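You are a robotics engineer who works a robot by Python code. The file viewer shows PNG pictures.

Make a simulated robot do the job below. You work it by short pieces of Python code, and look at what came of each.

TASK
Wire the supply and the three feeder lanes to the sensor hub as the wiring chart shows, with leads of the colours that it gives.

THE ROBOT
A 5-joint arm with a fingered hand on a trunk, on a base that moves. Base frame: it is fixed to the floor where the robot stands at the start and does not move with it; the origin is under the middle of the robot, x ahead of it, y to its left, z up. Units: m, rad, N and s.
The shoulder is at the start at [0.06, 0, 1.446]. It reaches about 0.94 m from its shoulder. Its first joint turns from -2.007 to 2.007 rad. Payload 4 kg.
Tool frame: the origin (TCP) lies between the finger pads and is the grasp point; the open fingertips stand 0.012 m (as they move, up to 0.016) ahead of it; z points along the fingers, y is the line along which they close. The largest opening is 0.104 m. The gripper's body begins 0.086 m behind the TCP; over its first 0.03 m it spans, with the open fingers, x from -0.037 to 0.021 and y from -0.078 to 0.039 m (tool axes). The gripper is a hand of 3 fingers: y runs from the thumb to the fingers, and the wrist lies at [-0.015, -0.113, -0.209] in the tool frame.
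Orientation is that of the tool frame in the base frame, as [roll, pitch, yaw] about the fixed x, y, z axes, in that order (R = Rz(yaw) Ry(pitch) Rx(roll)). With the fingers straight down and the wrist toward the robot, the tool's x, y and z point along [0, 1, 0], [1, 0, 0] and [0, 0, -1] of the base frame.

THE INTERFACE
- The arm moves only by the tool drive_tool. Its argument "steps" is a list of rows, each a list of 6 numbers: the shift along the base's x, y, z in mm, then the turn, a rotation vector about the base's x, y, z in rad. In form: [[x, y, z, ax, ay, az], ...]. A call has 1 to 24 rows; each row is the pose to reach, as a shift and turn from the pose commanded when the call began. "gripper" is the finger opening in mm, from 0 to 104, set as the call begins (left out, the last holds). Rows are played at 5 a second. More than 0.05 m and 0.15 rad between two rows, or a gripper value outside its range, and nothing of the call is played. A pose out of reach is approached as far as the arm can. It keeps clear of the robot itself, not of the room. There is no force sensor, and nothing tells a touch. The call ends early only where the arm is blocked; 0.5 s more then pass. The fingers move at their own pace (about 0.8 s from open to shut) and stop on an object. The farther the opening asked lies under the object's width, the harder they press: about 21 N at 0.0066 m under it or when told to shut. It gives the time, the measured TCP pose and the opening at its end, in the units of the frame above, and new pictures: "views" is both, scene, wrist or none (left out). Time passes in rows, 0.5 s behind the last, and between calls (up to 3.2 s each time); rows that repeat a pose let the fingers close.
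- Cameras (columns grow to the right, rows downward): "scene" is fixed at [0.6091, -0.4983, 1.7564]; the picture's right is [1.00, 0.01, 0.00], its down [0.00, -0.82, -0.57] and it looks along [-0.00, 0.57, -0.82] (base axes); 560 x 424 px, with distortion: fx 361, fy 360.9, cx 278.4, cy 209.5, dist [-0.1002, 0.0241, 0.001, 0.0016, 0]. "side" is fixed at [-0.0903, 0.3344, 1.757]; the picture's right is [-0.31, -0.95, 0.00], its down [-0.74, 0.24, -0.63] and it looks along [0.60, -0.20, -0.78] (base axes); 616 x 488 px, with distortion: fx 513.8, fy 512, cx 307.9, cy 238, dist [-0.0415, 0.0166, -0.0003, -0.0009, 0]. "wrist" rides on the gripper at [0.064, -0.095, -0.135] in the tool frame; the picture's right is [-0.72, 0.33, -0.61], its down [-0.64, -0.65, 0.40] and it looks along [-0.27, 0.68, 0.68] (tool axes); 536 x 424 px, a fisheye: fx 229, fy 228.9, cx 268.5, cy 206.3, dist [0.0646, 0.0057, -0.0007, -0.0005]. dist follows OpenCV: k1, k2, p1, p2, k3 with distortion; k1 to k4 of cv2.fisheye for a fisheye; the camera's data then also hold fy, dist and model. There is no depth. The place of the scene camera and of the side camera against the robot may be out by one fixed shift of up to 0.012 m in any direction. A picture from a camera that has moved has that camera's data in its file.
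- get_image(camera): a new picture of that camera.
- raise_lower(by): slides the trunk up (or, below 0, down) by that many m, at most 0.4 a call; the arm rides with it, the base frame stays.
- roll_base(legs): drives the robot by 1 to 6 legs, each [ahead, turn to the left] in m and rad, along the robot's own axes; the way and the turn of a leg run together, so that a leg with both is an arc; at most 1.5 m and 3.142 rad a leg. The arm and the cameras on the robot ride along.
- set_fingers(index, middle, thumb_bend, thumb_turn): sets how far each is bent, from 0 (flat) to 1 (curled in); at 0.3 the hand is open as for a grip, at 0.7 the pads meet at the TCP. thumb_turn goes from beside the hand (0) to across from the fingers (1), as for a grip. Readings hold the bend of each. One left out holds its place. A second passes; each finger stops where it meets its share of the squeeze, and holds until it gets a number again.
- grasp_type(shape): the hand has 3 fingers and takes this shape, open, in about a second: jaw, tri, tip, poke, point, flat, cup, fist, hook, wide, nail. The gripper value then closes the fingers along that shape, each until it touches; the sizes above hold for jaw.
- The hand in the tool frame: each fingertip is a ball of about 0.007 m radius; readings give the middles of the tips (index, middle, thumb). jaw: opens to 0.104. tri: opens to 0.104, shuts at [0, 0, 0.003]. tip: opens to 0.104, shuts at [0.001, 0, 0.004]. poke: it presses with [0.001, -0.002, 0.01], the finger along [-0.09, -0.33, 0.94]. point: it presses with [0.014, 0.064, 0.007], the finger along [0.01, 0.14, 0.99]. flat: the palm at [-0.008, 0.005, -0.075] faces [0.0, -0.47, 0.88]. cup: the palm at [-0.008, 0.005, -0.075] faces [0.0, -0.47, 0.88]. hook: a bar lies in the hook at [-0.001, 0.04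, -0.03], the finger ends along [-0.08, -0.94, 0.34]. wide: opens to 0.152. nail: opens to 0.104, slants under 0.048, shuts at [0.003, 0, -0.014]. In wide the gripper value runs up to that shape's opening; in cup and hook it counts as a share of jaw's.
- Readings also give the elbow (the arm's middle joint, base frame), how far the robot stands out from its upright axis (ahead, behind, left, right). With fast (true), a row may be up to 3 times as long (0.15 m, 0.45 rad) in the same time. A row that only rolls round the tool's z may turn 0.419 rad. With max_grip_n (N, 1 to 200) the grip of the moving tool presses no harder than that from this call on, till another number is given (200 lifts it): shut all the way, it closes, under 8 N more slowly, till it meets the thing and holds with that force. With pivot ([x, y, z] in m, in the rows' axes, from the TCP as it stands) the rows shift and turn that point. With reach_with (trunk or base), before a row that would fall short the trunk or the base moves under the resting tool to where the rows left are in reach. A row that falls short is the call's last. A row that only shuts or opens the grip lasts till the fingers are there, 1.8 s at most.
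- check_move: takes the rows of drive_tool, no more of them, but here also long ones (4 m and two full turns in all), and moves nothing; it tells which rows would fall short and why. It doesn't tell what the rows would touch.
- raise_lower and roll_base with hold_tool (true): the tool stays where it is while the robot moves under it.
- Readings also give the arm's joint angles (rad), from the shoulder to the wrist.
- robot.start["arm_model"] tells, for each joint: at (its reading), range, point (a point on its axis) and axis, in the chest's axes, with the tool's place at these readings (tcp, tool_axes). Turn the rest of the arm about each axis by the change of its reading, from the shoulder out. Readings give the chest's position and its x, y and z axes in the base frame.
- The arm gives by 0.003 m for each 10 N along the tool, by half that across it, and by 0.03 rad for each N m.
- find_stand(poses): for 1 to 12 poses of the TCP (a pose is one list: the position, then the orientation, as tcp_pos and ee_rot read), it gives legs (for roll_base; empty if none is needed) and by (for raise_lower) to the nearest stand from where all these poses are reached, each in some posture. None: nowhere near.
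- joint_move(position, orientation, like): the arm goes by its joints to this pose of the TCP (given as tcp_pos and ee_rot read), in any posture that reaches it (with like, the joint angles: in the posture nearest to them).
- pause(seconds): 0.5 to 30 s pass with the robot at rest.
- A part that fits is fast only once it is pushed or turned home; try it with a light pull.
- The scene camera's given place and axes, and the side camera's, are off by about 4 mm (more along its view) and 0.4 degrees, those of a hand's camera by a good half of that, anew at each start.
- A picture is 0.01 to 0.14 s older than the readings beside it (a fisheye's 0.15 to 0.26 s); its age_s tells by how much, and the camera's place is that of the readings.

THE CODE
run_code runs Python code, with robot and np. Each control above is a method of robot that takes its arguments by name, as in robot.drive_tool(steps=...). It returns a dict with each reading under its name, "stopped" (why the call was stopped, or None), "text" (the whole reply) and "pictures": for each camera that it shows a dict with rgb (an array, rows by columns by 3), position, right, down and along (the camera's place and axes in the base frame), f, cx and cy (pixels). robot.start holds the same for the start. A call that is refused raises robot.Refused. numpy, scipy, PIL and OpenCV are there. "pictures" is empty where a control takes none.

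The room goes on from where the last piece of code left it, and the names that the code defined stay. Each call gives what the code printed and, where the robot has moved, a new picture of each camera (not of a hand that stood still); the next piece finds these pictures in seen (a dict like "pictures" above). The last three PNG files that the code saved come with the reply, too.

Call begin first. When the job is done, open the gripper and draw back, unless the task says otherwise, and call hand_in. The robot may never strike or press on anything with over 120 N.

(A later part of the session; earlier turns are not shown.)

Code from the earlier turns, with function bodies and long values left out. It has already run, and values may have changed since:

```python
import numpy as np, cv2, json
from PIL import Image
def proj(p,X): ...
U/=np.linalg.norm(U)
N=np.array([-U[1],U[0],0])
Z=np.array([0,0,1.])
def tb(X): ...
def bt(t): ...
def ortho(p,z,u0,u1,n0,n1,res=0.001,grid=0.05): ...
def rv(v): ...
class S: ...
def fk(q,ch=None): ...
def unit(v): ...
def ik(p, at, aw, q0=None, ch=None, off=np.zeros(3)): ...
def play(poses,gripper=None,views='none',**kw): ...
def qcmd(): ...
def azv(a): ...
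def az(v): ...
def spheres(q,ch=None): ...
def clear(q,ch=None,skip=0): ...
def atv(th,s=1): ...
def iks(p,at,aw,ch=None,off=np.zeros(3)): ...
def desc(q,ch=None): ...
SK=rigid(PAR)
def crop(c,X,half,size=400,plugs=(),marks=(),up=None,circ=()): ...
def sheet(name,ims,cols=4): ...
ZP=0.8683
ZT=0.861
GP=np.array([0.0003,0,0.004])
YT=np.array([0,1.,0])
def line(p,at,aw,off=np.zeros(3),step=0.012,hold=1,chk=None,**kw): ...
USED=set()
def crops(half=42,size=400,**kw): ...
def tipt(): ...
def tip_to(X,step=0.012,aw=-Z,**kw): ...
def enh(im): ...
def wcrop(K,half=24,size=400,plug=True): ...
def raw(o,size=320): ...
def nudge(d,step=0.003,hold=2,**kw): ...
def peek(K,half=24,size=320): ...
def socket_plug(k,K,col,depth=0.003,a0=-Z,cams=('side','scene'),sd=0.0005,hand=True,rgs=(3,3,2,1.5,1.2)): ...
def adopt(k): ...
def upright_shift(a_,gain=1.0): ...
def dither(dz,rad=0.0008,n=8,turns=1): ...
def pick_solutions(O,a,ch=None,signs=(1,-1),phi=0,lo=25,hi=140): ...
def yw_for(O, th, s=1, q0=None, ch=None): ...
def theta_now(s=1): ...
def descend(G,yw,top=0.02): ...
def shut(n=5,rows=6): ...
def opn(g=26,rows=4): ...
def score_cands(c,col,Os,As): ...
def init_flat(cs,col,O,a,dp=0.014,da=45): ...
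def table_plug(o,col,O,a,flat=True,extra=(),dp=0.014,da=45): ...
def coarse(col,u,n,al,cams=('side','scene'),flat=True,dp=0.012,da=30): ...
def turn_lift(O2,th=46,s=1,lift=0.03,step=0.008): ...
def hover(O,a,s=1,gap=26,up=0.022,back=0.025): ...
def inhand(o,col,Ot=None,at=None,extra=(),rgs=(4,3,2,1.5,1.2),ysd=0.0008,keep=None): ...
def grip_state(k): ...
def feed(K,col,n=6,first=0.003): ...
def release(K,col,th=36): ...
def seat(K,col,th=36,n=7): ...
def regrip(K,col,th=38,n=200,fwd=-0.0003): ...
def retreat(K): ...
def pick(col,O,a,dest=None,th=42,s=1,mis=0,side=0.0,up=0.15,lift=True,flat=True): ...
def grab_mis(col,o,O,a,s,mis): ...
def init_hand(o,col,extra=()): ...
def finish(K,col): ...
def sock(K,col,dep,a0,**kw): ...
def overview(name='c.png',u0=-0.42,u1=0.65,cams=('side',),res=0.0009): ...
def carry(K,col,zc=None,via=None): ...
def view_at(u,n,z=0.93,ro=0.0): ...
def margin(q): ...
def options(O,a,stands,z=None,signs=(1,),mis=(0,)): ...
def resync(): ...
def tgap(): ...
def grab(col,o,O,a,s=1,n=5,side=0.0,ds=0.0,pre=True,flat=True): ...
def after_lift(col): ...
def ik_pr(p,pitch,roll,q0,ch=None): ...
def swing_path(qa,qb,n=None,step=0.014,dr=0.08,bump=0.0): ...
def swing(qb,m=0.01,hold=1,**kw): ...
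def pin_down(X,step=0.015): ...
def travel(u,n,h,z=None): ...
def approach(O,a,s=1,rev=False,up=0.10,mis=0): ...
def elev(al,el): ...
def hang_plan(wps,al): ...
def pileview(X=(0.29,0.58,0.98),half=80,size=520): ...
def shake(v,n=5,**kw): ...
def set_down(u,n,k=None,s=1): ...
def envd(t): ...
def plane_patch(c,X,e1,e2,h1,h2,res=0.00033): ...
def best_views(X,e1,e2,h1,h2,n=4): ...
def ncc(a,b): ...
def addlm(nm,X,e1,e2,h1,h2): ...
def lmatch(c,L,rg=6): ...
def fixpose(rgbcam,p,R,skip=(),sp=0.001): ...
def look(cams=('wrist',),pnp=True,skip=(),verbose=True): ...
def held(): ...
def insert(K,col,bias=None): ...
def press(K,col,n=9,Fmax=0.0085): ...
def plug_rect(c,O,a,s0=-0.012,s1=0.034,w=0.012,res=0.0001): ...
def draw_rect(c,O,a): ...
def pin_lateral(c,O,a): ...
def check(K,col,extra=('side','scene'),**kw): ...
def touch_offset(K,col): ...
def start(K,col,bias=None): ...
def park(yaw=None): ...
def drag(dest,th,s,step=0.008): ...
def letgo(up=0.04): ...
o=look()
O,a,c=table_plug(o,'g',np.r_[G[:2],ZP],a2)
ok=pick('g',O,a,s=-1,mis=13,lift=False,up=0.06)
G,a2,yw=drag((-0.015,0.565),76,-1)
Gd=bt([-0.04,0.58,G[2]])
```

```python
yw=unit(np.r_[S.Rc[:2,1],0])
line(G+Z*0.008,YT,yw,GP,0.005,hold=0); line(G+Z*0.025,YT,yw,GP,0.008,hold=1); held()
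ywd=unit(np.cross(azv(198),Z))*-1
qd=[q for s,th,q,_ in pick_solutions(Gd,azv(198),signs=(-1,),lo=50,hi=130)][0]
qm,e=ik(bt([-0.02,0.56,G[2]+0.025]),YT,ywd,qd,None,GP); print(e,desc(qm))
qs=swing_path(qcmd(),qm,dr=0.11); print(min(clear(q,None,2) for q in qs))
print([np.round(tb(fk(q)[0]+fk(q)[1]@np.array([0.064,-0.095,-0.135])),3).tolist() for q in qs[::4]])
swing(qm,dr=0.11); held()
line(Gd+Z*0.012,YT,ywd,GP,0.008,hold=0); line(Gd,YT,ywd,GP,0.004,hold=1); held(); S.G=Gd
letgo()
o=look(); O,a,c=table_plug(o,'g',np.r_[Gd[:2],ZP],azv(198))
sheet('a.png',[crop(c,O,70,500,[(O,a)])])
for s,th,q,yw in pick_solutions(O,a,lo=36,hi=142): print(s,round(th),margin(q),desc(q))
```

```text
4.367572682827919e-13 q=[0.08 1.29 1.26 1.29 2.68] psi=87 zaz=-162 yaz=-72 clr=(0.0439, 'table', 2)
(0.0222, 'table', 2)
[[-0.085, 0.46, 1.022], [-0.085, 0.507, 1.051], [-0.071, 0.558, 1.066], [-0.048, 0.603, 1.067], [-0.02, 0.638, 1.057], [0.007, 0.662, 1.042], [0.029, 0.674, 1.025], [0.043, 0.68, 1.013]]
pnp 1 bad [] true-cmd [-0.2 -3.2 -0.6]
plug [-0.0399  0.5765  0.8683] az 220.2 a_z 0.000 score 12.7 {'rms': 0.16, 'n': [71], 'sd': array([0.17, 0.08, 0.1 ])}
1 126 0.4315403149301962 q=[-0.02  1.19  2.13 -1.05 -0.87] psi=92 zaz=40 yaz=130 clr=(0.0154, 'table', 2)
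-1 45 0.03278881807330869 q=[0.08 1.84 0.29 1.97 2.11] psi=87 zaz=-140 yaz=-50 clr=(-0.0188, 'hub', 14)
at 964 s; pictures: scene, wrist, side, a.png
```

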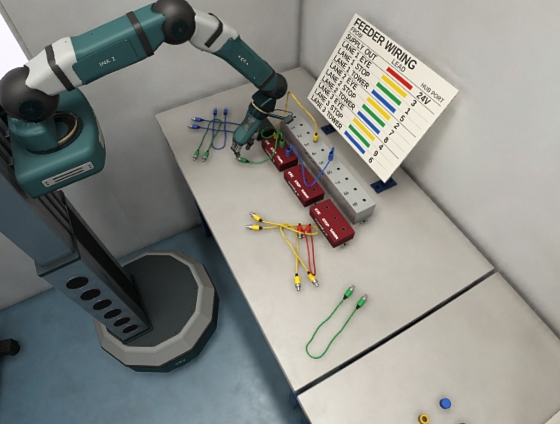

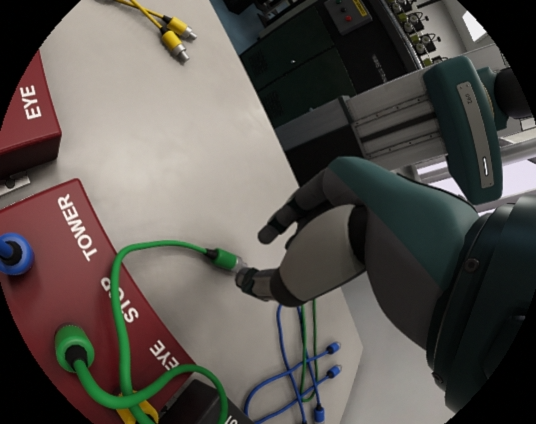

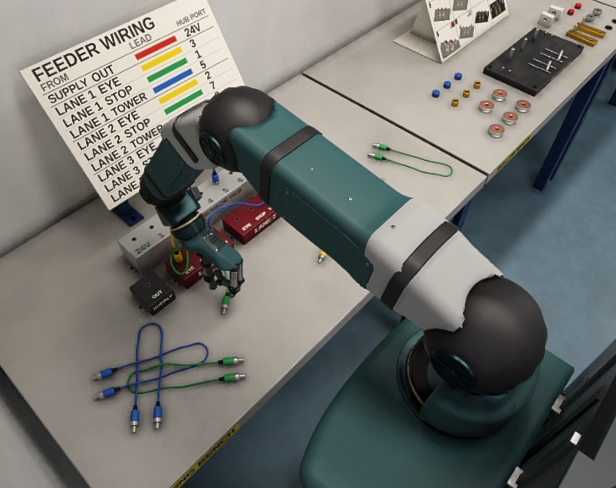

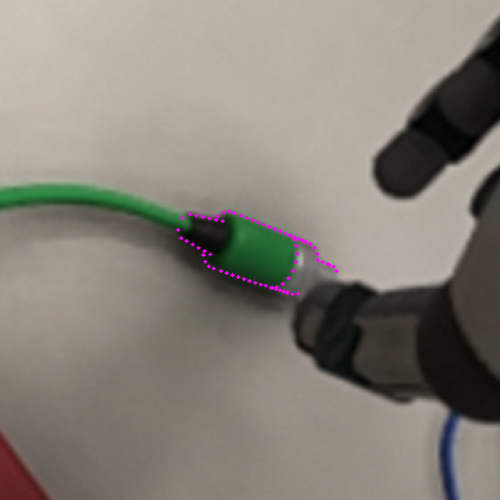

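```python
line(bt([-0.03,0.54,0.96]),YT,ywd,GP,0.012,hold=0)
ok=pick('g',O,a,dest=(-0.06,0.575),th=42,up=0.08)
print(ok,tgap(),S.Ot,S.at)
```

```text
sol 126 q=[-0.02  1.19  2.13 -1.05 -0.87] psi=92 zaz=40 yaz=130 clr=(0.0154, 'table', 2)
pnp 6 bad [] true-cmd [ 0.8 -0.1 -0.6]
plug [-0.0412  0.5756  0.8683] az 219.3 a_z -0.003 score 12.8 {'rms': 0.23, 'n': [71], 'sd': array([0.19, 0.08, 0.1 ])}
plug [-0.0409  0.5766  0.8683] az 220.1 a_z 0.000 score 9.2 {'rms': 0.17, 'n': [43], 'sd': array([0.28, 0.12, 0.1 ])}
   off along -1.0 side -0.2 yaw 1
shut gap 0.0083
lifted gap 0.0066 theta 42
pnp 13 bad ['t1'] true-cmd [0.9 0.1 0.8]
inhand O [-1.8 -2.8  1.2] th 35.7 ay -4.2 tip [14.2 -4.8 23.4] fwd 0.4 gap 0.0066 {'rms': 0.33, 'n': [41, 43, 15], 'sd': array([0.36, 0.17, 0.47])}
True 0.007999999999999998 [-0.0018 -0.0028  0.0012] [ 0.5816 -0.0727  0.8102]
at 995 s; pictures: scene, wrist, side, a.png
```

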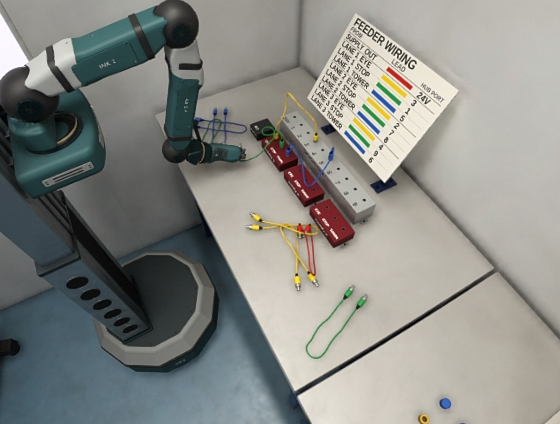

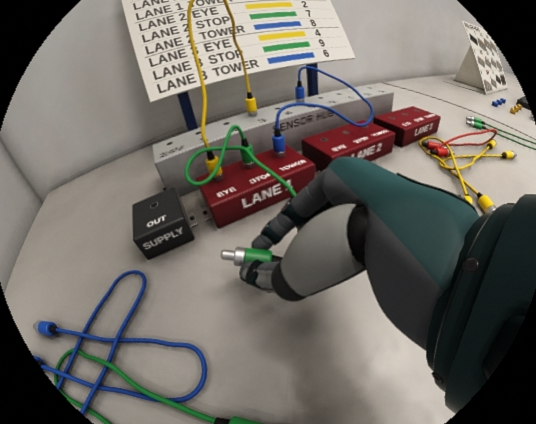

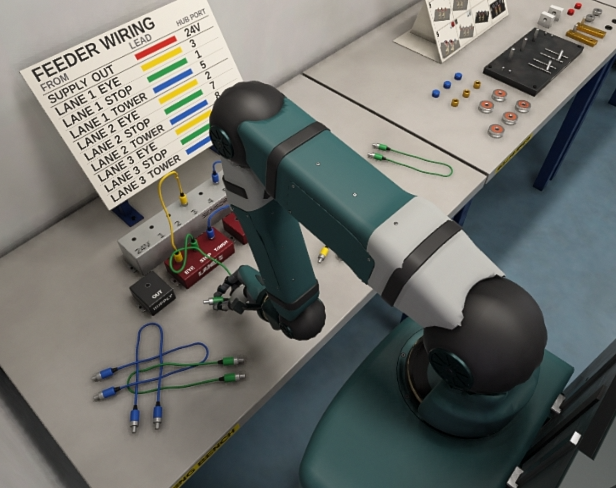

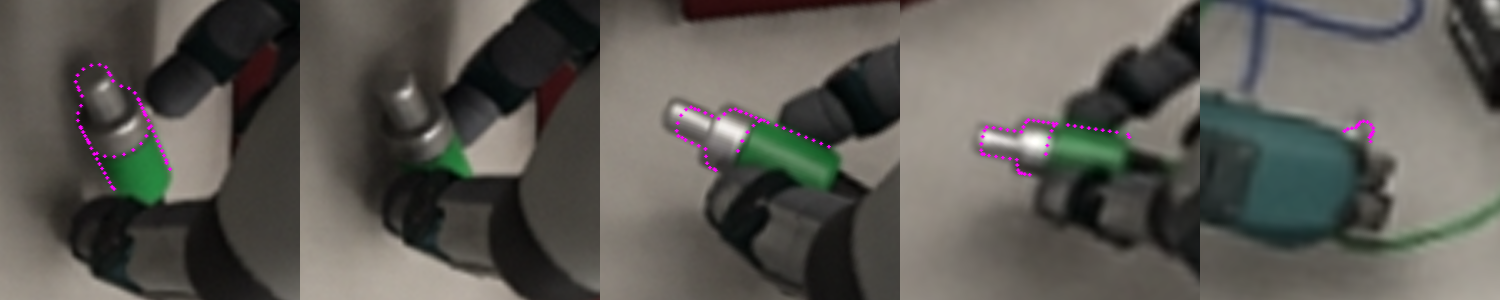

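```python
K='1'
for th in (S.at,atv(36)):
    sols=[q for q in iks(SK[K]+Z*0.003,th,-Z,None,tipt()) if q[3]<0.5]
    for q in sols: print(desc(q),margin(q))
q=sols[0]; X,Rr=spheres(q); print(np.c_[np.round(tb(X),3),Rr][:18])
k=look(('wrist','side','scene'),verbose=False)
def cordpts(k,col,cams=('w','side','scene'),box=(-0.15,0.15,0.66,0.88,0.9,1.15),res=0.003,thr=None):
    us,ns,zs=[np.arange(box[2*i],box[2*i+1],res) for i in range(3)]
    P=np.stack(np.meshgrid(us,ns,zs,indexing='ij'),-1).reshape(-1,3); X=bt(P); keep=np.ones(len(P),bool)
    for cn in cams:
        c=k[cn]; hsv=cv2.cvtColor(c['rgb'],cv2.COLOR_RGB2HSV); h,s_,v=[hsv[...,i].astype(int) for i in range(3)]
        m={'y':(h>15)&(h<35)&(s_>90),'g':(h>50)&(h<80)&(s_>70),'b':(h>105)&(h<125)&(s_>80),'r':((h<8)|(h>172))&(s_>120)}[col]
        m=cv2.dilate(m.astype(np.uint8),np.ones((3,3),np.uint8))>0
        idx=np.where(keep)[0]; uv=np.round(proj(c,X[idx])).astype(int); ins=(uv[:,0]>=0)&(uv[:,1]>=0)&(uv[:,0]<m.shape[1])&(uv[:,1]<m.shape[0])
        kk=np.zeros(len(idx),bool); kk[ins]=m[uv[ins,1],uv[ins,0]]; keep[idx]=kk
    return P[keep]
P=cordpts(k,'y')
for z in np.arange(0.92,1.12,0.02):
    Q=P[(P[:,2]>=z)&(P[:,2]<z+0.006)]
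    print('%.2f'%z,[np.round(Q[m].mean(0)[:2],3).tolist() for m in (Q[:,1]<0.765,Q[:,1]>=0.765) if m.any()])
```

```text
q=[-0.01  1.13  1.55 -0.46 -0.82] psi=92 zaz=43 yaz=128 clr=(0.0275, 'chart', 5) 1.019046895004748
q=[-0.01  1.13  1.51 -0.37 -0.88] psi=92 zaz=40 yaz=130 clr=(0.025, 'chart', 5) 1.0516579777456905
[[-0.058  0.815  0.954  0.008]
 [-0.036  0.789  0.954  0.008]
 [-0.076  0.817  0.971  0.01 ]
 [-0.038  0.771  0.973  0.011]
 [-0.091  0.815  0.989  0.011]
 [-0.068  0.817  0.988  0.011]
 [-0.061  0.785  1.     0.008]
 [-0.045  0.752  0.991  0.015]
 [-0.055  0.737  1.016  0.02 ]
 [-0.094  0.795  1.022  0.027]
 [-0.082  0.76   1.042  0.03 ]
 [-0.069  0.725  1.064  0.035]
 [-0.062  0.692  1.093  0.042]
 [-0.06   0.643  1.135  0.046]
 [-0.089  0.636  1.034  0.026]
 [-0.052  0.44   1.428  0.052]
 [-0.053  0.477  1.375  0.052]
 [-0.055  0.513  1.322  0.052]]
0.92 [[-0.048, 0.695]]
0.94 [[-0.05, 0.708], [0.047, 0.799]]
0.96 [[-0.047, 0.712], [0.046, 0.797]]
0.98 [[-0.039, 0.716], [0.046, 0.799]]
1.00 [[-0.034, 0.724], [0.043, 0.794]]
1.02 [[-0.033, 0.729], [0.038, 0.785]]
1.04 [[-0.014, 0.728], [0.111, 0.853]]
1.06 [[-0.002, 0.74], [0.027, 0.765]]
1.08 [[-0.006, 0.733]]
1.10 []
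1.12 []
at 996 s; pictures: scene, wrist, side
```

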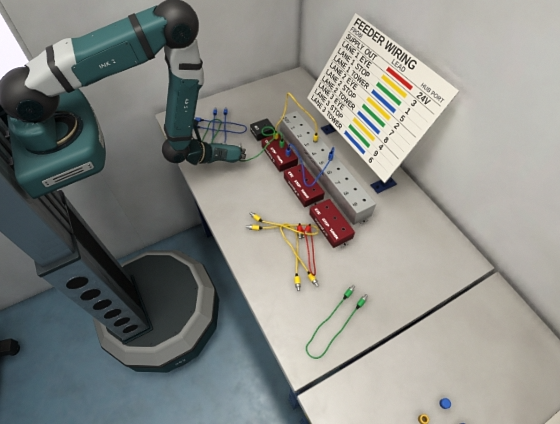

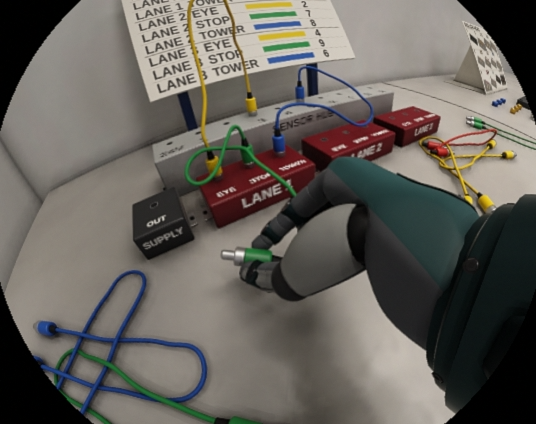

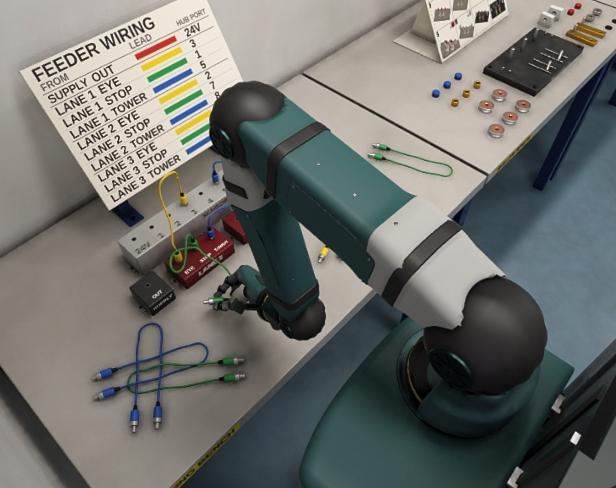

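```python
def carry2(K,col,via,wps):
    S.ims=[]; yw=S.Rc[:,1].copy(); t=tb(S.pc+S.Rc@GP)
    line(bt([t[0],t[1],max(0.95,t[2])]),YT,unit([yw[0],yw[1],0]),GP,0.012,hold=0); held()
    pin_down(bt(via))
    for w in wps: tip_to(bt(w),0.014,hold=0,chk=0.01); held()
    over(K,col)
def over(K,col):
    S.ims=[]
    tip_to(SK[K]+Z*0.03-N*0.006,0.012,chk=0.005)
    k=check(K,col,keep=(0.0012,0.06),rgs=(5,4,3,2,1.5)); S.ims+=[enh(i) for i in crops(size=260,circ=[(SK[K],0.0045)])]
    tip_to(SK[K]+Z*0.0065-S.e,0.008,chk=0.003,hold=2); held()
    play([(S.pc,S.Rc)]*2,gripper=0,max_grip_n=8); held()
    k=check(K,col,keep=(0.0007,0.035)); S.ims+=[enh(i) for i in crops(size=260,circ=[(SK[K],0.0045)])]
    sheet('a.png',S.ims,6)
S.K=K
carry2(K,'g',(-0.07,0.60,0.965),[(-0.09,0.69,0.99),(-0.09,0.77,0.99),(-0.06,0.79,0.98)])
```

```text
q=[-0.08  0.83  2.3  -0.91 -0.82] psi=96 zaz=47 yaz=132 clr=(0.109, 'lanes', 2)
pnp 9 bad [] true-cmd [ 1.6  0.3 -0.4]
inhand O [-1.4 -2.8  1.4] th 43.8 ay -2.6 tip [17.5 -4.  21.2] fwd 0.6 gap 0.0088 {'rms': 0.27, 'n': [26, 4, 47], 'sd': array([0.29, 0.15, 0.21])}
  lat -0.5 q 1.46 tip-socket [-2.5 -7.4 29.6] axis [-0.137 -0.062 -0.989]
pnp 5 bad [] true-cmd [ 0.3  0.8 -0.1]
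inhand O [-1.6 -3.   1.6] th 43.7 ay -3.2 tip [17.3 -4.5 21.4] fwd 0.4 gap 0.0064 {'rms': 0.23, 'n': [35, 0, 46], 'sd': array([0.23, 0.15, 0.15])}
  lat 0.4 q 1.46 tip-socket [0.2 0.1 6.7] axis [ 0.03  -0.014 -0.999]
at 1012 s; pictures: scene, wrist, side, a.png
```

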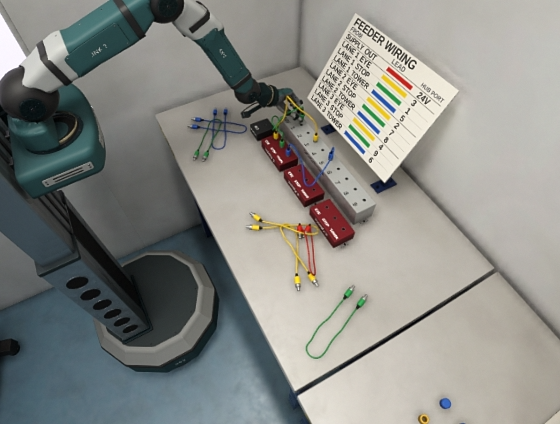

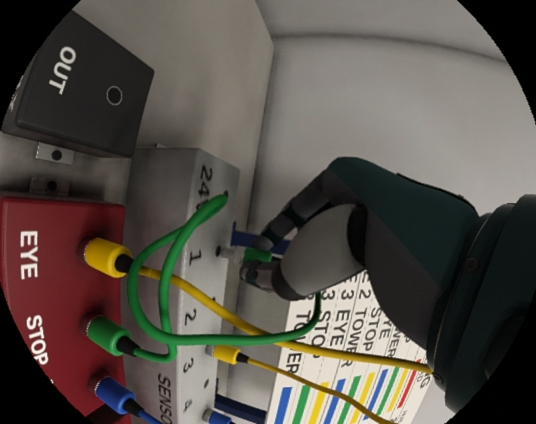

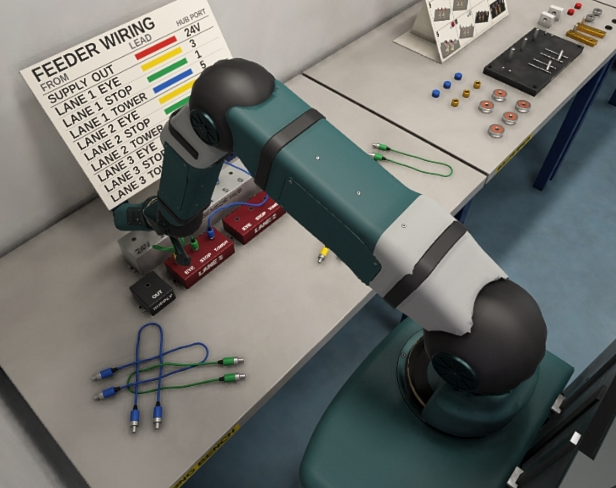

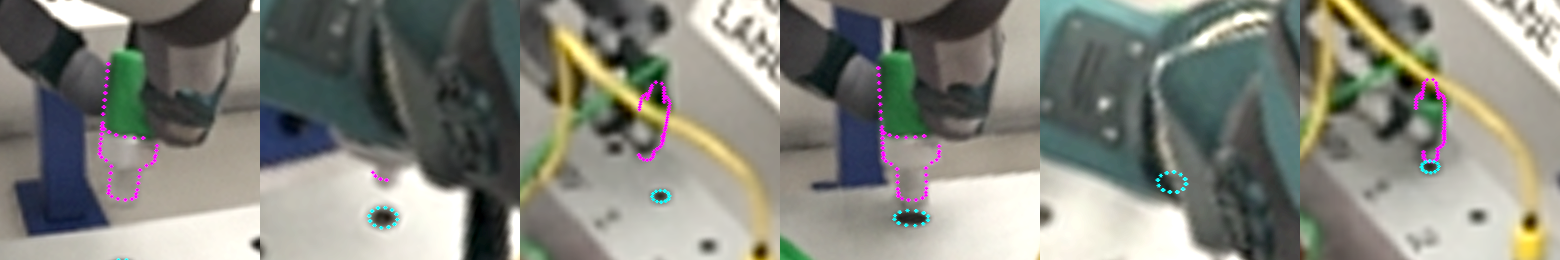

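```python
ok=insert(K,'g')
```

```text
dep -0.7 lean -0,-0 give 1.7 pnp 4 al -3.6 fw -0.1 gap 8
   missed; tip off [-1.1 -4.2  0. ]
pnp 6 bad [] true-cmd [ 0.4 -0.1 -0.5]
inhand O [-0.9 -2.9  1.7] th 46.3 ay -0.3 tip [19.  -3.1 20.6] fwd -0.5 gap 0.0077 {'rms': 0.22, 'n': [37, 0, 44], 'sd': array([0.27, 0.17, 0.16])}
  lat 0.1 q 1.27 tip-socket [-2.5 -0.9  6. ] axis [-0.076  0.009 -0.997]
pnp 6 bad [] true-cmd [0.1 0.9 0.2]
inhand O [-0.9 -3.1  1.6] th 46.9 ay -0.8 tip [19.1 -3.5 20.3] fwd -1.4 gap 0.0068 {'rms': 0.19, 'n': [34, 0, 49], 'sd': array([0.18, 0.13, 0.12])}
  lat 0.6 q 1.51 tip-socket [0.3 0.4 7.3] axis [ 0.012 -0.015 -1.   ]
 dep 1.9 lean 2,5 give 0.1 pnp 4 al -2.8 fw 0.7 gap 8
 dep 2.4 lean -1,3 give 0.6 pnp 5 al -3.5 fw -0.3 gap 8
 dep 4.0 lean -1,-1 give 0.9 pnp 3 al -3.8 fw -0.3 gap 8
   kinematic depth 3.4
 dep 3.7 lean -0,-2 give -0.1 pnp 8 al 17.9 fw -2.2 gap 26
 dep 3.8 lean 1,-1 give -0.3 pnp 9 al 2.7 fw -1.2 gap 26
shut gap 0.0051
 dep 4.5 lean 1,-1 give -0.2 pnp 9 al 2.7 fw -0.5 gap 5
 dep 4.6 lean 3,-1 give 1.4 pnp 8 al 2.5 fw -0.1 gap 5
 dep 5.1 lean -0,-0 give 2.2 pnp 6 al 1.7 fw -0.4 gap 6
 dep 5.6 lean -2,-0 give 4.0 pnp 5 al 2.1 fw 0.0 gap 5
 dep 6.4 lean -1,-0 give 5.0 pnp 6 al 1.3 fw -0.4 gap 5
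 dep 7.9 lean 0,-1 give 5.3 pnp 5 al 1.1 fw -0.7 gap 5
 dep 10.4 lean 0,0 give 4.9 pnp 5 al 1.2 fw -0.7 gap 5
 dep 10.0 lean -1,-3 give -0.2 pnp 7 al 24.0 fw -2.9 gap 27
SEATED 1
at 1066 s; pictures: scene, wrist, side, b.png
```

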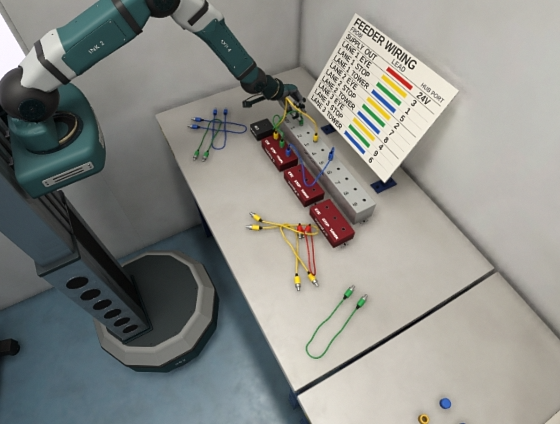

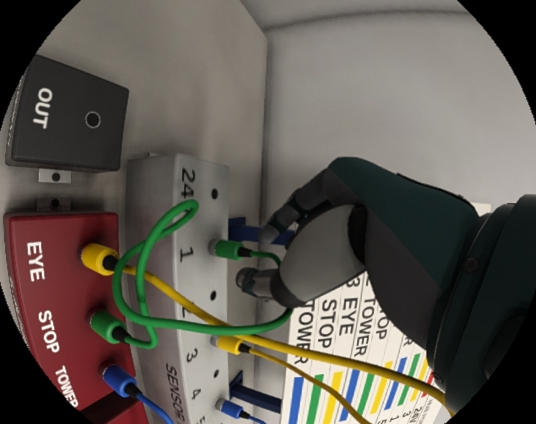

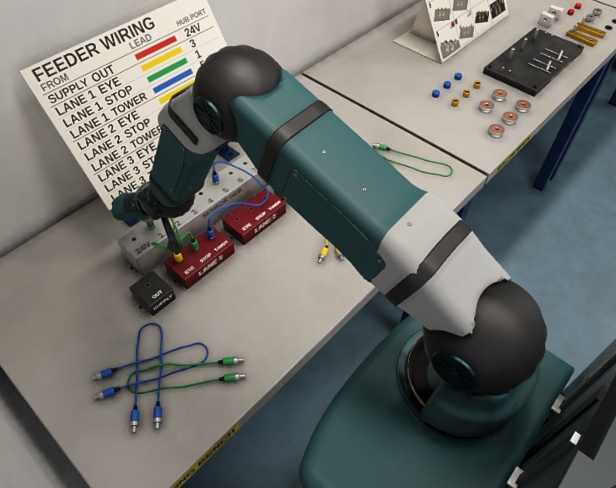

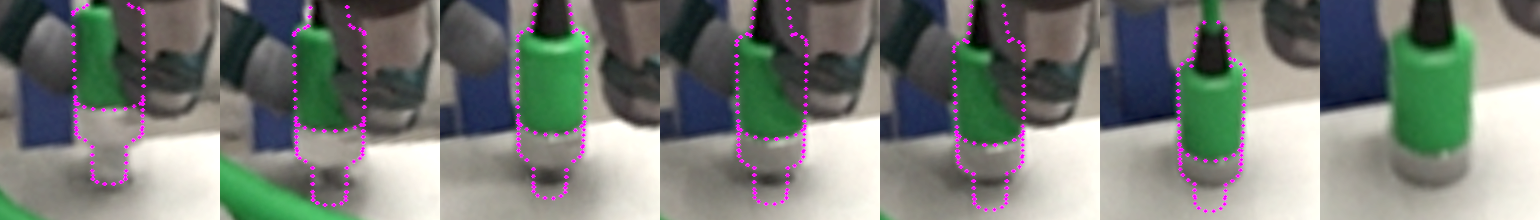

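```python
USED.add(K); nudge(Z*0.003-S.Rc[:,2]*0.035,step=0.01,hold=0); nudge(Z*0.04-U*0.03,step=0.02,hold=0); nudge(Z*0.02-N*0.14-U*0.01,step=0.02,hold=0)
S.K=None
o=view_at(-0.20,0.56,0.95)
Image.fromarray(ortho(o['w'],ZT+0.003,-0.36,-0.08,0.40,0.68,0.0003)).save('a.png')
overview()
```

```text
at 1074 s; pictures: scene, wrist, side, a.png, c.png
```

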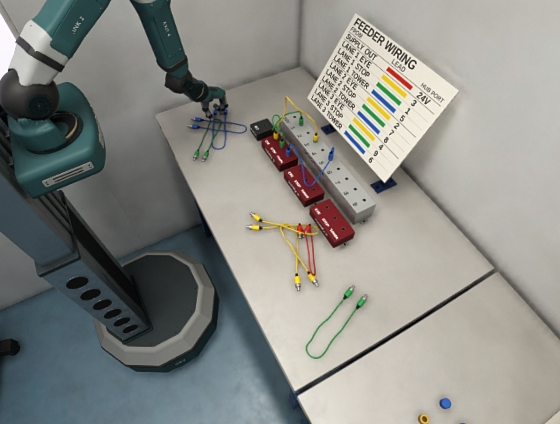

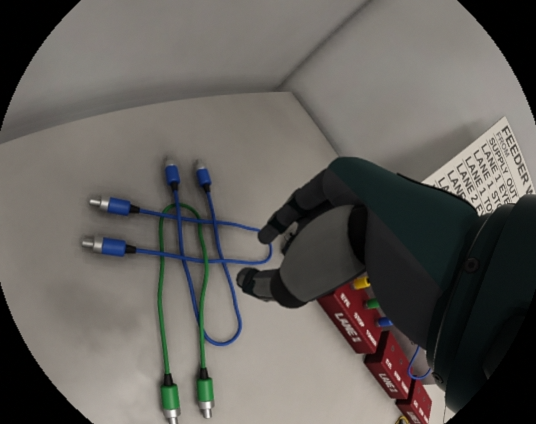

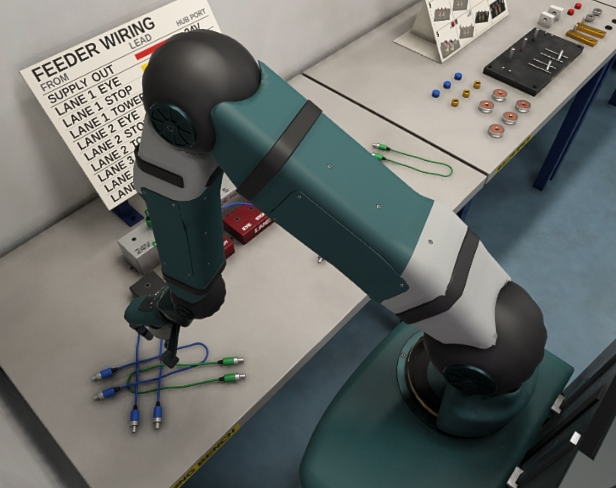

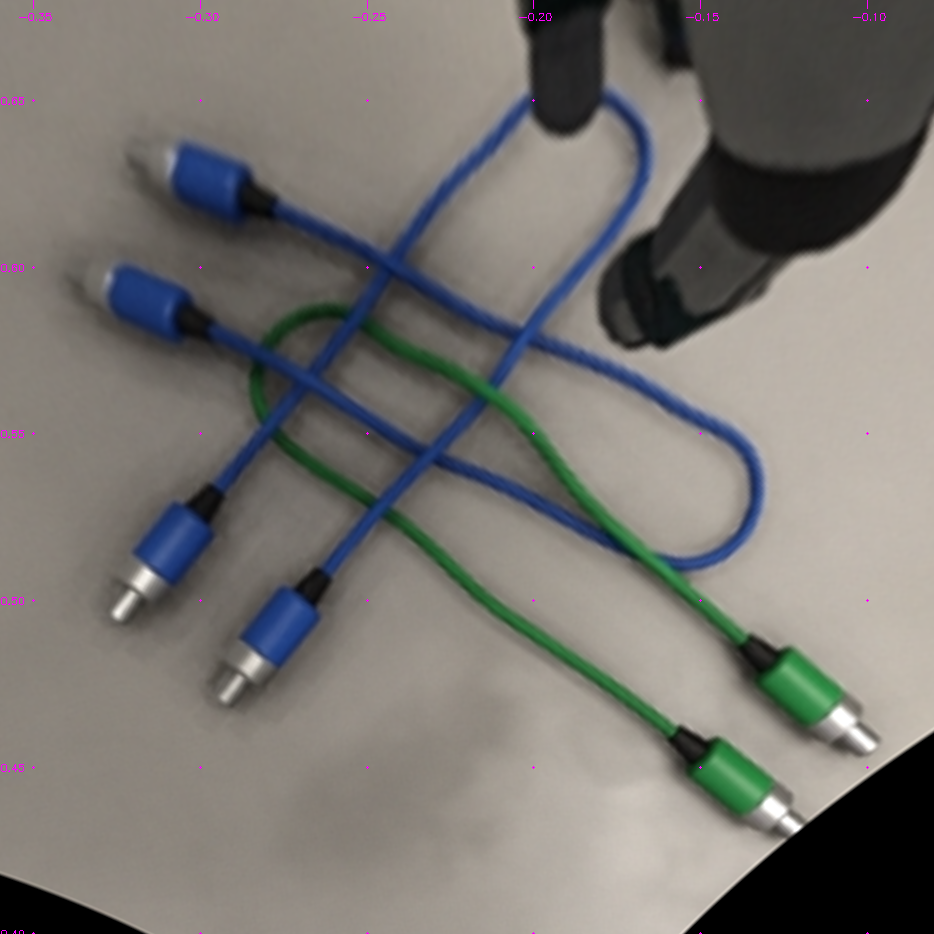

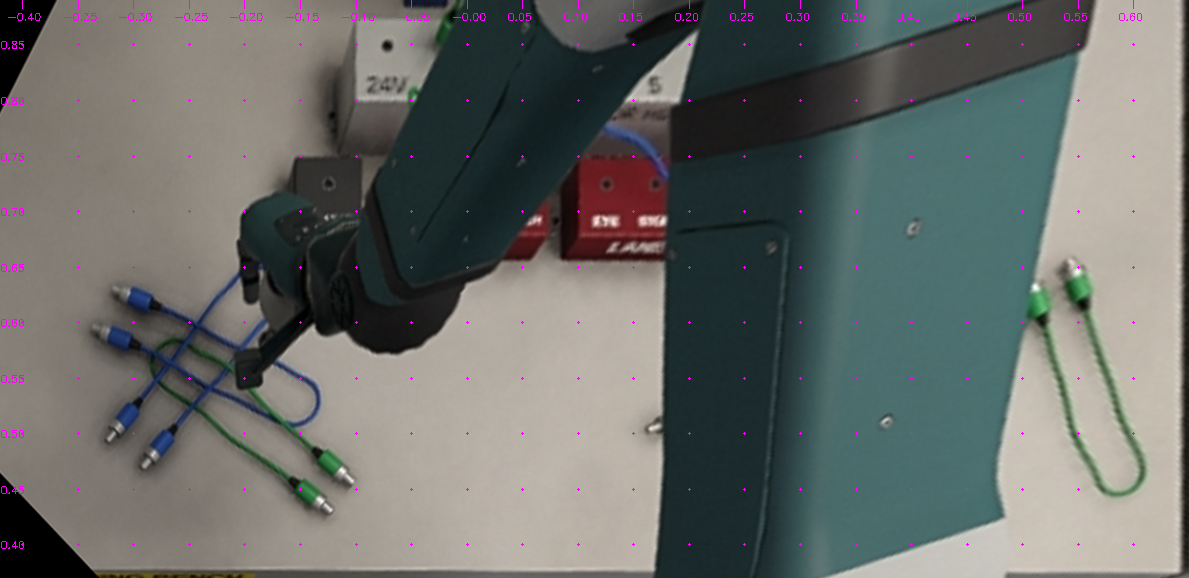

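```python
ims=[]
for (u,n,z,th) in [(-0.20,0.66,0.905,55),(-0.26,0.70,0.90,60)]:
    sols=[q for q in iks(bt([u,n,z]),atv(th),-Z) if q[3]<0.5]
    q=min(sols,key=lambda q:np.abs(q-qcmd()).sum()); print(desc(q), np.round(tb(fk(q)[0]+fk(q)[1]@np.array([0.064,-0.095,-0.135])),3))
    swing(q,step=0.02,dr=0.1,m=0.012,hold=2); o=look(verbose=False)
    ims.append(ortho(o['w'],ZT+0.004,-0.31,-0.17,0.50,0.64,0.0002,grid=0))
sheet('a.png',[enh(i) for i in ims],2)
```

```text
q=[-0.31  1.24  1.91 -1.1  -1.17] psi=109 zaz=67 yaz=157 clr=(0.0222, 'lanes', 3) [-0.171  0.487  0.93 ]
q=[-0.38  1.32  1.71 -1.04 -1.24] psi=114 zaz=73 yaz=163 clr=(0.0273, 'table', 14) [-0.214  0.529  0.912]
at 1080 s; pictures: scene, wrist, side, a.png
```

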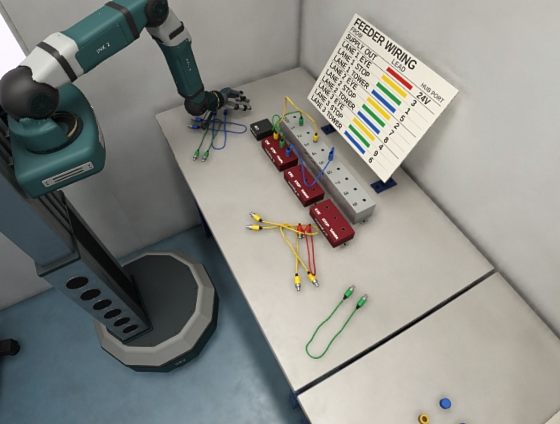

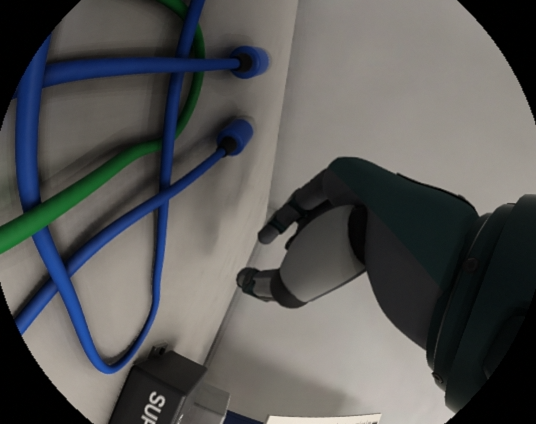

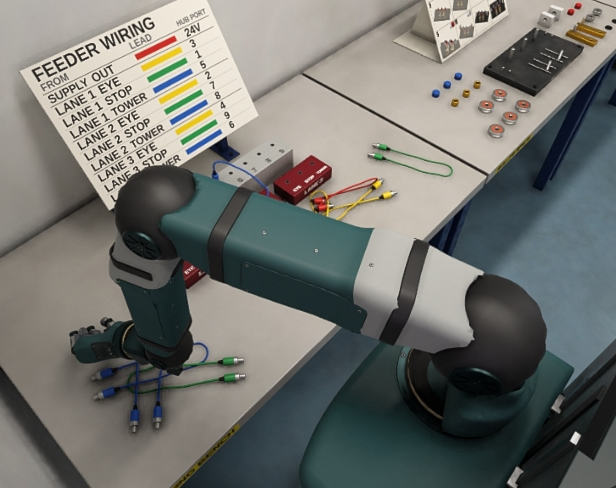

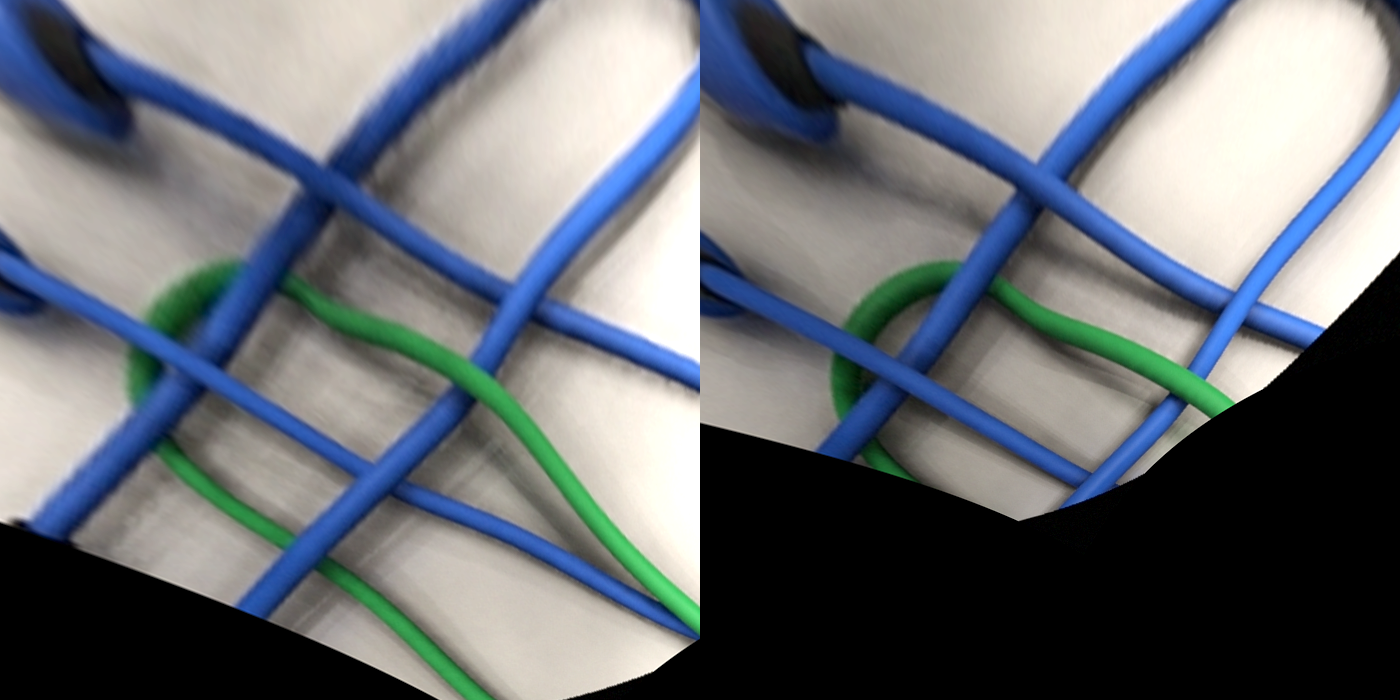

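```python
line(S.pc+Z*0.06,S.Rc.T@-Z,-Z,step=0.02,hold=0)
park(); overview()
O,a=coarse('b',-0.297,0.624,152)
for m in (0,10,15):
    for s,th,q,yw in pick_solutions(O,rv(Z*np.radians(m))@a,lo=30,hi=150): print(m,s,round(th),'%.2f'%margin(q),desc(q))
```

```text
coarse [-0.2941  0.6207  0.8688] az 154 a_z -0.01 score 16.6 {'rms': 0.24, 'n': [66, 64], 'sd': array([0.15, 0.18, 0.23])}
0 1 32 0.76 q=[-0.37  1.43  1.81 -1.22  1.21] psi=113 zaz=154 yaz=64 clr=(0.001, 'table', 5)
10 1 53 0.72 q=[-0.37  1.26  1.84 -0.84  0.89] psi=113 zaz=164 yaz=74 clr=(0.0133, 'table', 5)
15 1 60 0.74 q=[-0.38  1.22  1.83 -0.72  0.77] psi=113 zaz=169 yaz=79 clr=(0.0167, 'table', 2)
at 1082 s; pictures: scene, wrist, side, c.png
```

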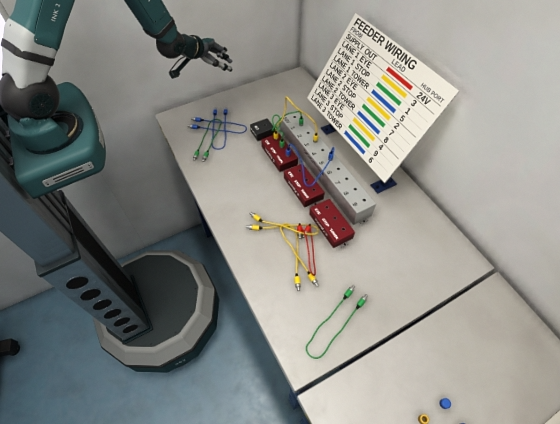

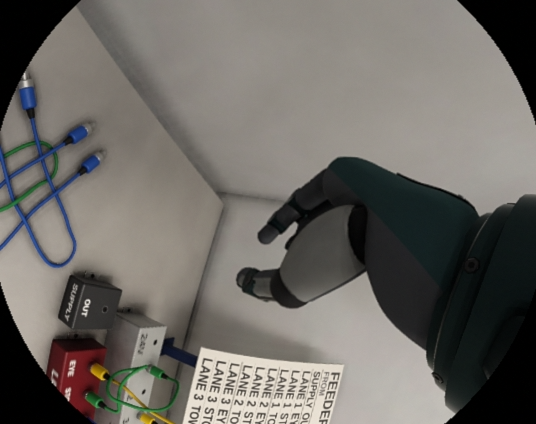

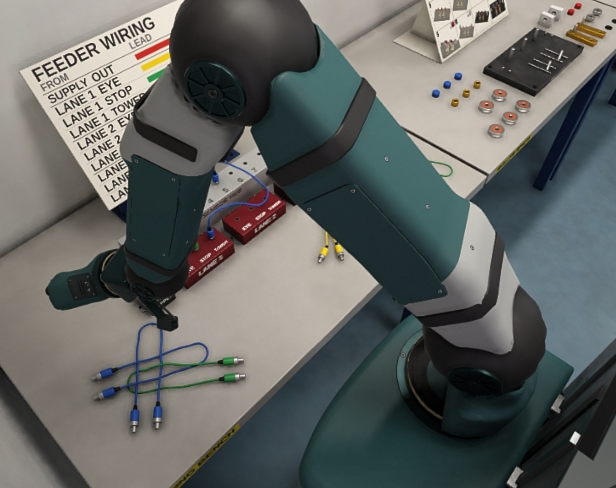

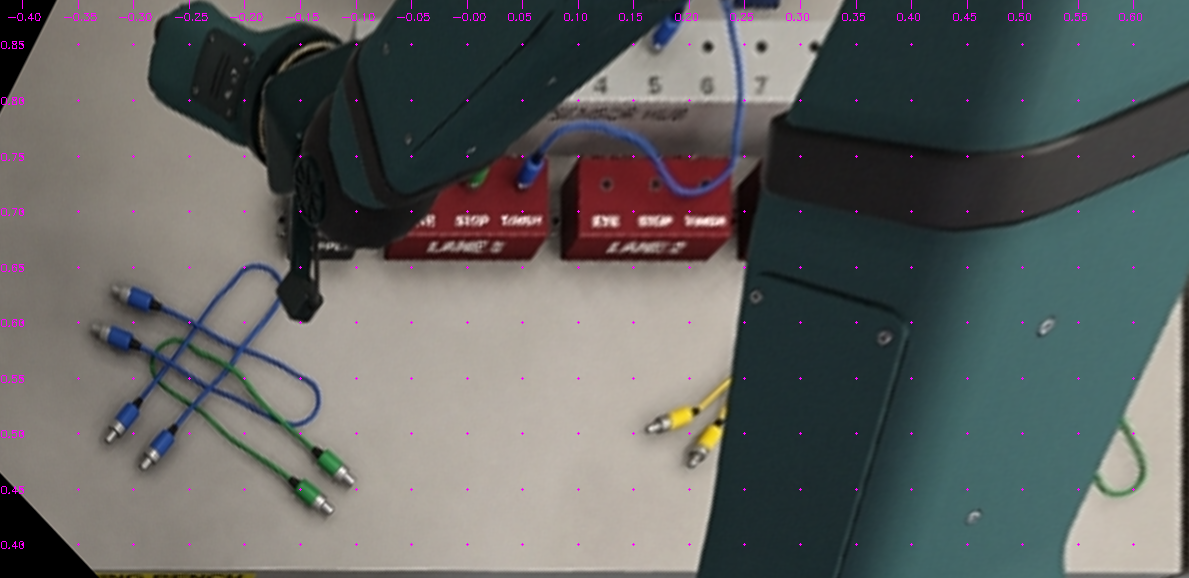

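```python
OA,aA=O,a
Og,ag=coarse('g',-0.12,0.473,318)
options(Og,ag,[(-0.038,0.058),(-0.09,0.06)],signs=(1,-1),mis=(0,10,15))
for st in [(-0.038,0.058),(-0.09,0.06)]:
    options(bt([-0.35,0.66,ZP]),azv(170),[st],signs=(1,-1))
```

```text
coarse [-0.1229  0.4741  0.8678] az 323 a_z -0.00 score 16.1 {'rms': 0.29, 'n': [69, 80], 'sd': array([0.14, 0.17, 0.2 ])}
(-0.038, 0.058) mis 0 s -1 th 134 margin 0.25 q=[ 0.11  1.43  2.31 -1.56  1.01] psi=95 zaz=143 yaz=53 clr=(0.0083, 'table', 5)
(-0.038, 0.058) mis 10 s 1 th 41 margin 0.40 q=[-0.11  1.59  0.97  1.61 -2.05] psi=108 zaz=-27 yaz=-117 clr=(0.005, 'table', 5)
(-0.038, 0.058) mis 10 s -1 th 119 margin 0.22 q=[ 0.1   1.28  2.35 -1.29  0.75] psi=96 zaz=153 yaz=63 clr=(0.0158, 'table', 2)
(-0.038, 0.058) mis 15 s 1 th 51 margin 0.60 q=[-0.11  1.46  1.19  1.4  -2.2 ] psi=108 zaz=-22 yaz=-112 clr=(0.0109, 'table', 5)
(-0.038, 0.058) mis 15 s -1 th 114 margin 0.21 q=[ 0.1   1.23  2.35 -1.19  0.64] psi=96 zaz=158 yaz=68 clr=(0.0168, 'table', 2)
(-0.09, 0.06) mis 0 s -1 th 123 margin 0.20 q=[ 0.11  1.32  2.36 -1.38  0.82] psi=88 zaz=143 yaz=53 clr=(0.0144, 'table', 5)
(-0.09, 0.06) mis 10 s 1 th 54 margin 0.69 q=[-0.11  1.4   1.29  1.32 -2.26] psi=101 zaz=-27 yaz=-117 clr=(0.0126, 'table', 5)
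(-0.09, 0.06) mis 10 s -1 th 112 margin 0.19 q=[ 0.1   1.22  2.37 -1.19  0.59] psi=89 zaz=153 yaz=63 clr=(0.0171, 'table', 2)
(-0.09, 0.06) mis 15 s 1 th 61 margin 0.61 q=[-0.1   1.33  1.4   1.2  -2.4 ] psi=101 zaz=-22 yaz=-112 clr=(0.0159, 'table', 2)
(-0.09, 0.06) mis 15 s -1 th 108 margin 0.20 q=[ 0.09  1.19  2.37 -1.12  0.48] psi=90 zaz=158 yaz=68 clr=(0.0177, 'table', 2)
(-0.038, 0.058) mis 0 s 1 th 60 margin 0.93 q=[ 0.06  1.27  1.64 -0.57  0.77] psi=114 zaz=170 yaz=80 clr=(0.0161, 'table', 2)
(-0.09, 0.06) mis 0 s 1 th 64 margin 0.86 q=[ 0.06  1.23  1.71 -0.56  0.68] psi=110 zaz=170 yaz=80 clr=(0.017, 'table', 2)
at 1082 s; pictures: none, as the robot has not moved
```

```python
ok=pick('b',OA,aA,mis=8,lift=False,up=0.12); print(ok,tgap())
if ok:
    G,a2,yw=drag((-0.305,0.735),52,1); print(az(a2))
    letgo(0.07); o=look()
    Image.fromarray(ortho(o['w'],ZT+0.003,-0.42,-0.08,0.42,0.80,0.0005)).save('b.png')
```

```text
sol 50 q=[-0.37  1.28  1.84 -0.89  0.95] psi=113 zaz=162 yaz=72 clr=(0.0116, 'table', 5)
pnp 2 bad [] true-cmd [ 0.5 -0.3 -0.6]
plug [-0.2943  0.6211  0.8683] az 157.3 a_z -0.001 score 13.4 {'rms': 0.18, 'n': [66], 'sd': array([0.09, 0.12, 0.1 ])}
shut gap 0.0093
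True 0.008899999999999996
160.7325977640683
at 1103 s; pictures: scene, wrist, side, a.png, b.png
```

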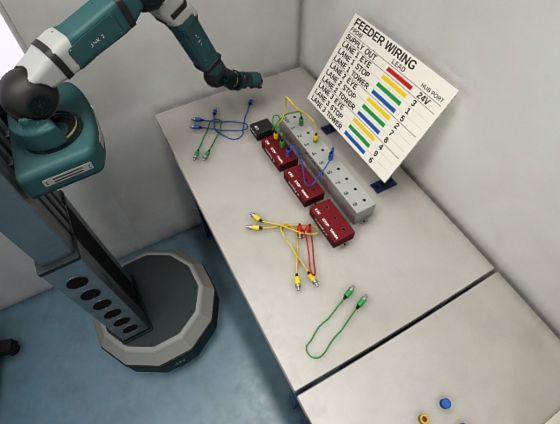

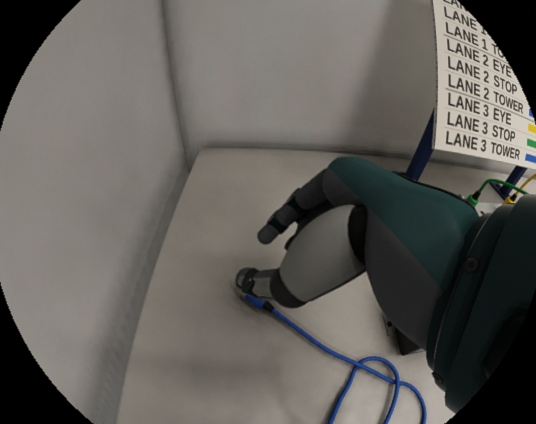

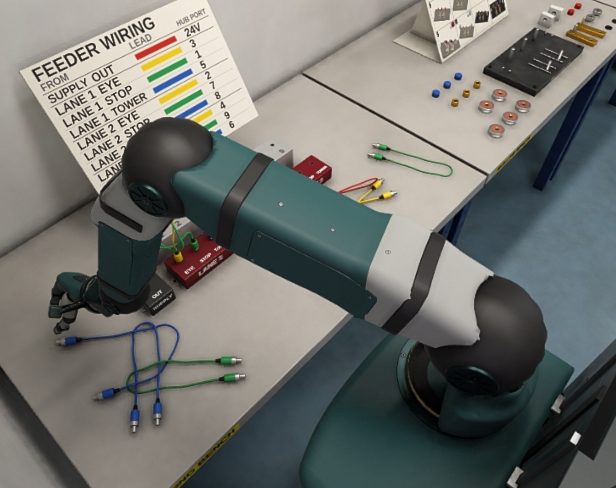

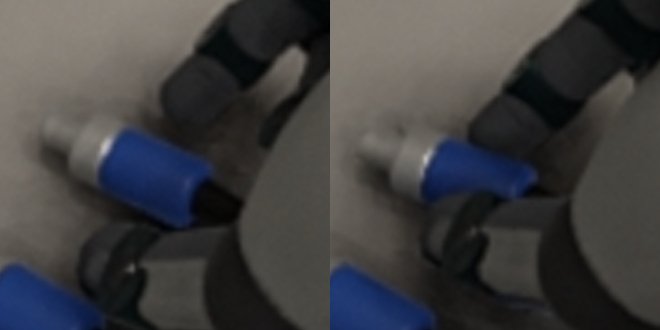

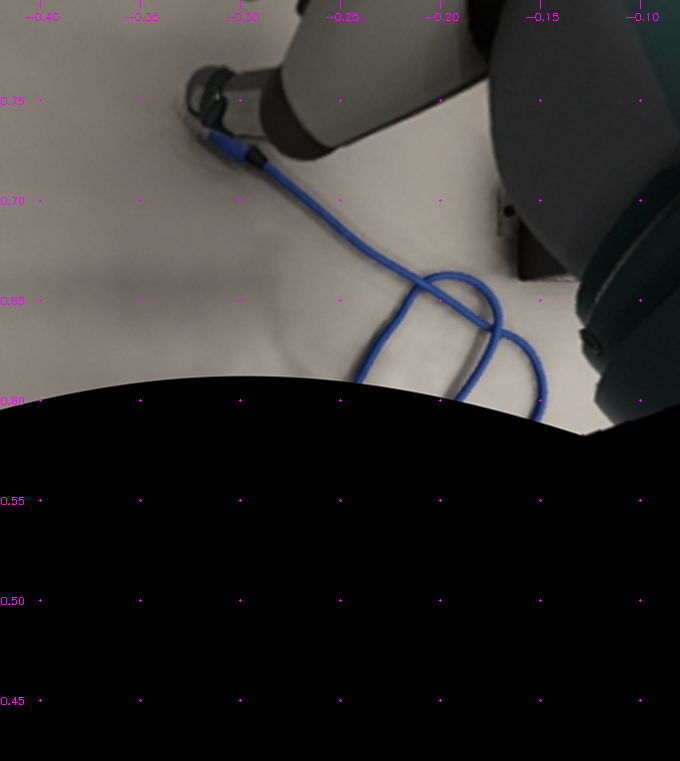

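```python
park(); overview()
Og,ag=coarse('g',-0.123,0.474,323)
ok=pick('g',Og,ag,mis=13,lift=False,up=0.10); print(ok,tgap(),desc(qcmd()))
```

```text
coarse [-0.1246  0.4777  0.8676] az 317 a_z -0.00 score 16.0 {'rms': 0.31, 'n': [70, 80], 'sd': array([0.14, 0.17, 0.2 ])}
Traceback (most recent call last):
  File "code110", line 3, in <module>
    ok=pick('g',Og,ag,mis=13,lift=False,up=0.10); print(ok,tgap(),desc(qcmd()))
  File "code52", line 13, in pick
    ah=approach(O,a,s,mis=mis,up=up); o=hover(O,ah,s,up=0.03); O,a,c=table_plug(o,col,O,a,flat=flat,dp=0.012,da=25)
  File "code69", line 4, in approach
    s,th,q,yw=max(sols,key=lambda x_:clear(x_[2],None,2)[0]); print('  sol',round(th),desc(q))
              ~~~^^^^^^^^^^^^^^^^^^^^^^^^^^^^^^^^^^^^^^^^^^^
ValueError: max() iterable argument is empty
at 1105 s; pictures: scene, wrist, side, c.png
```

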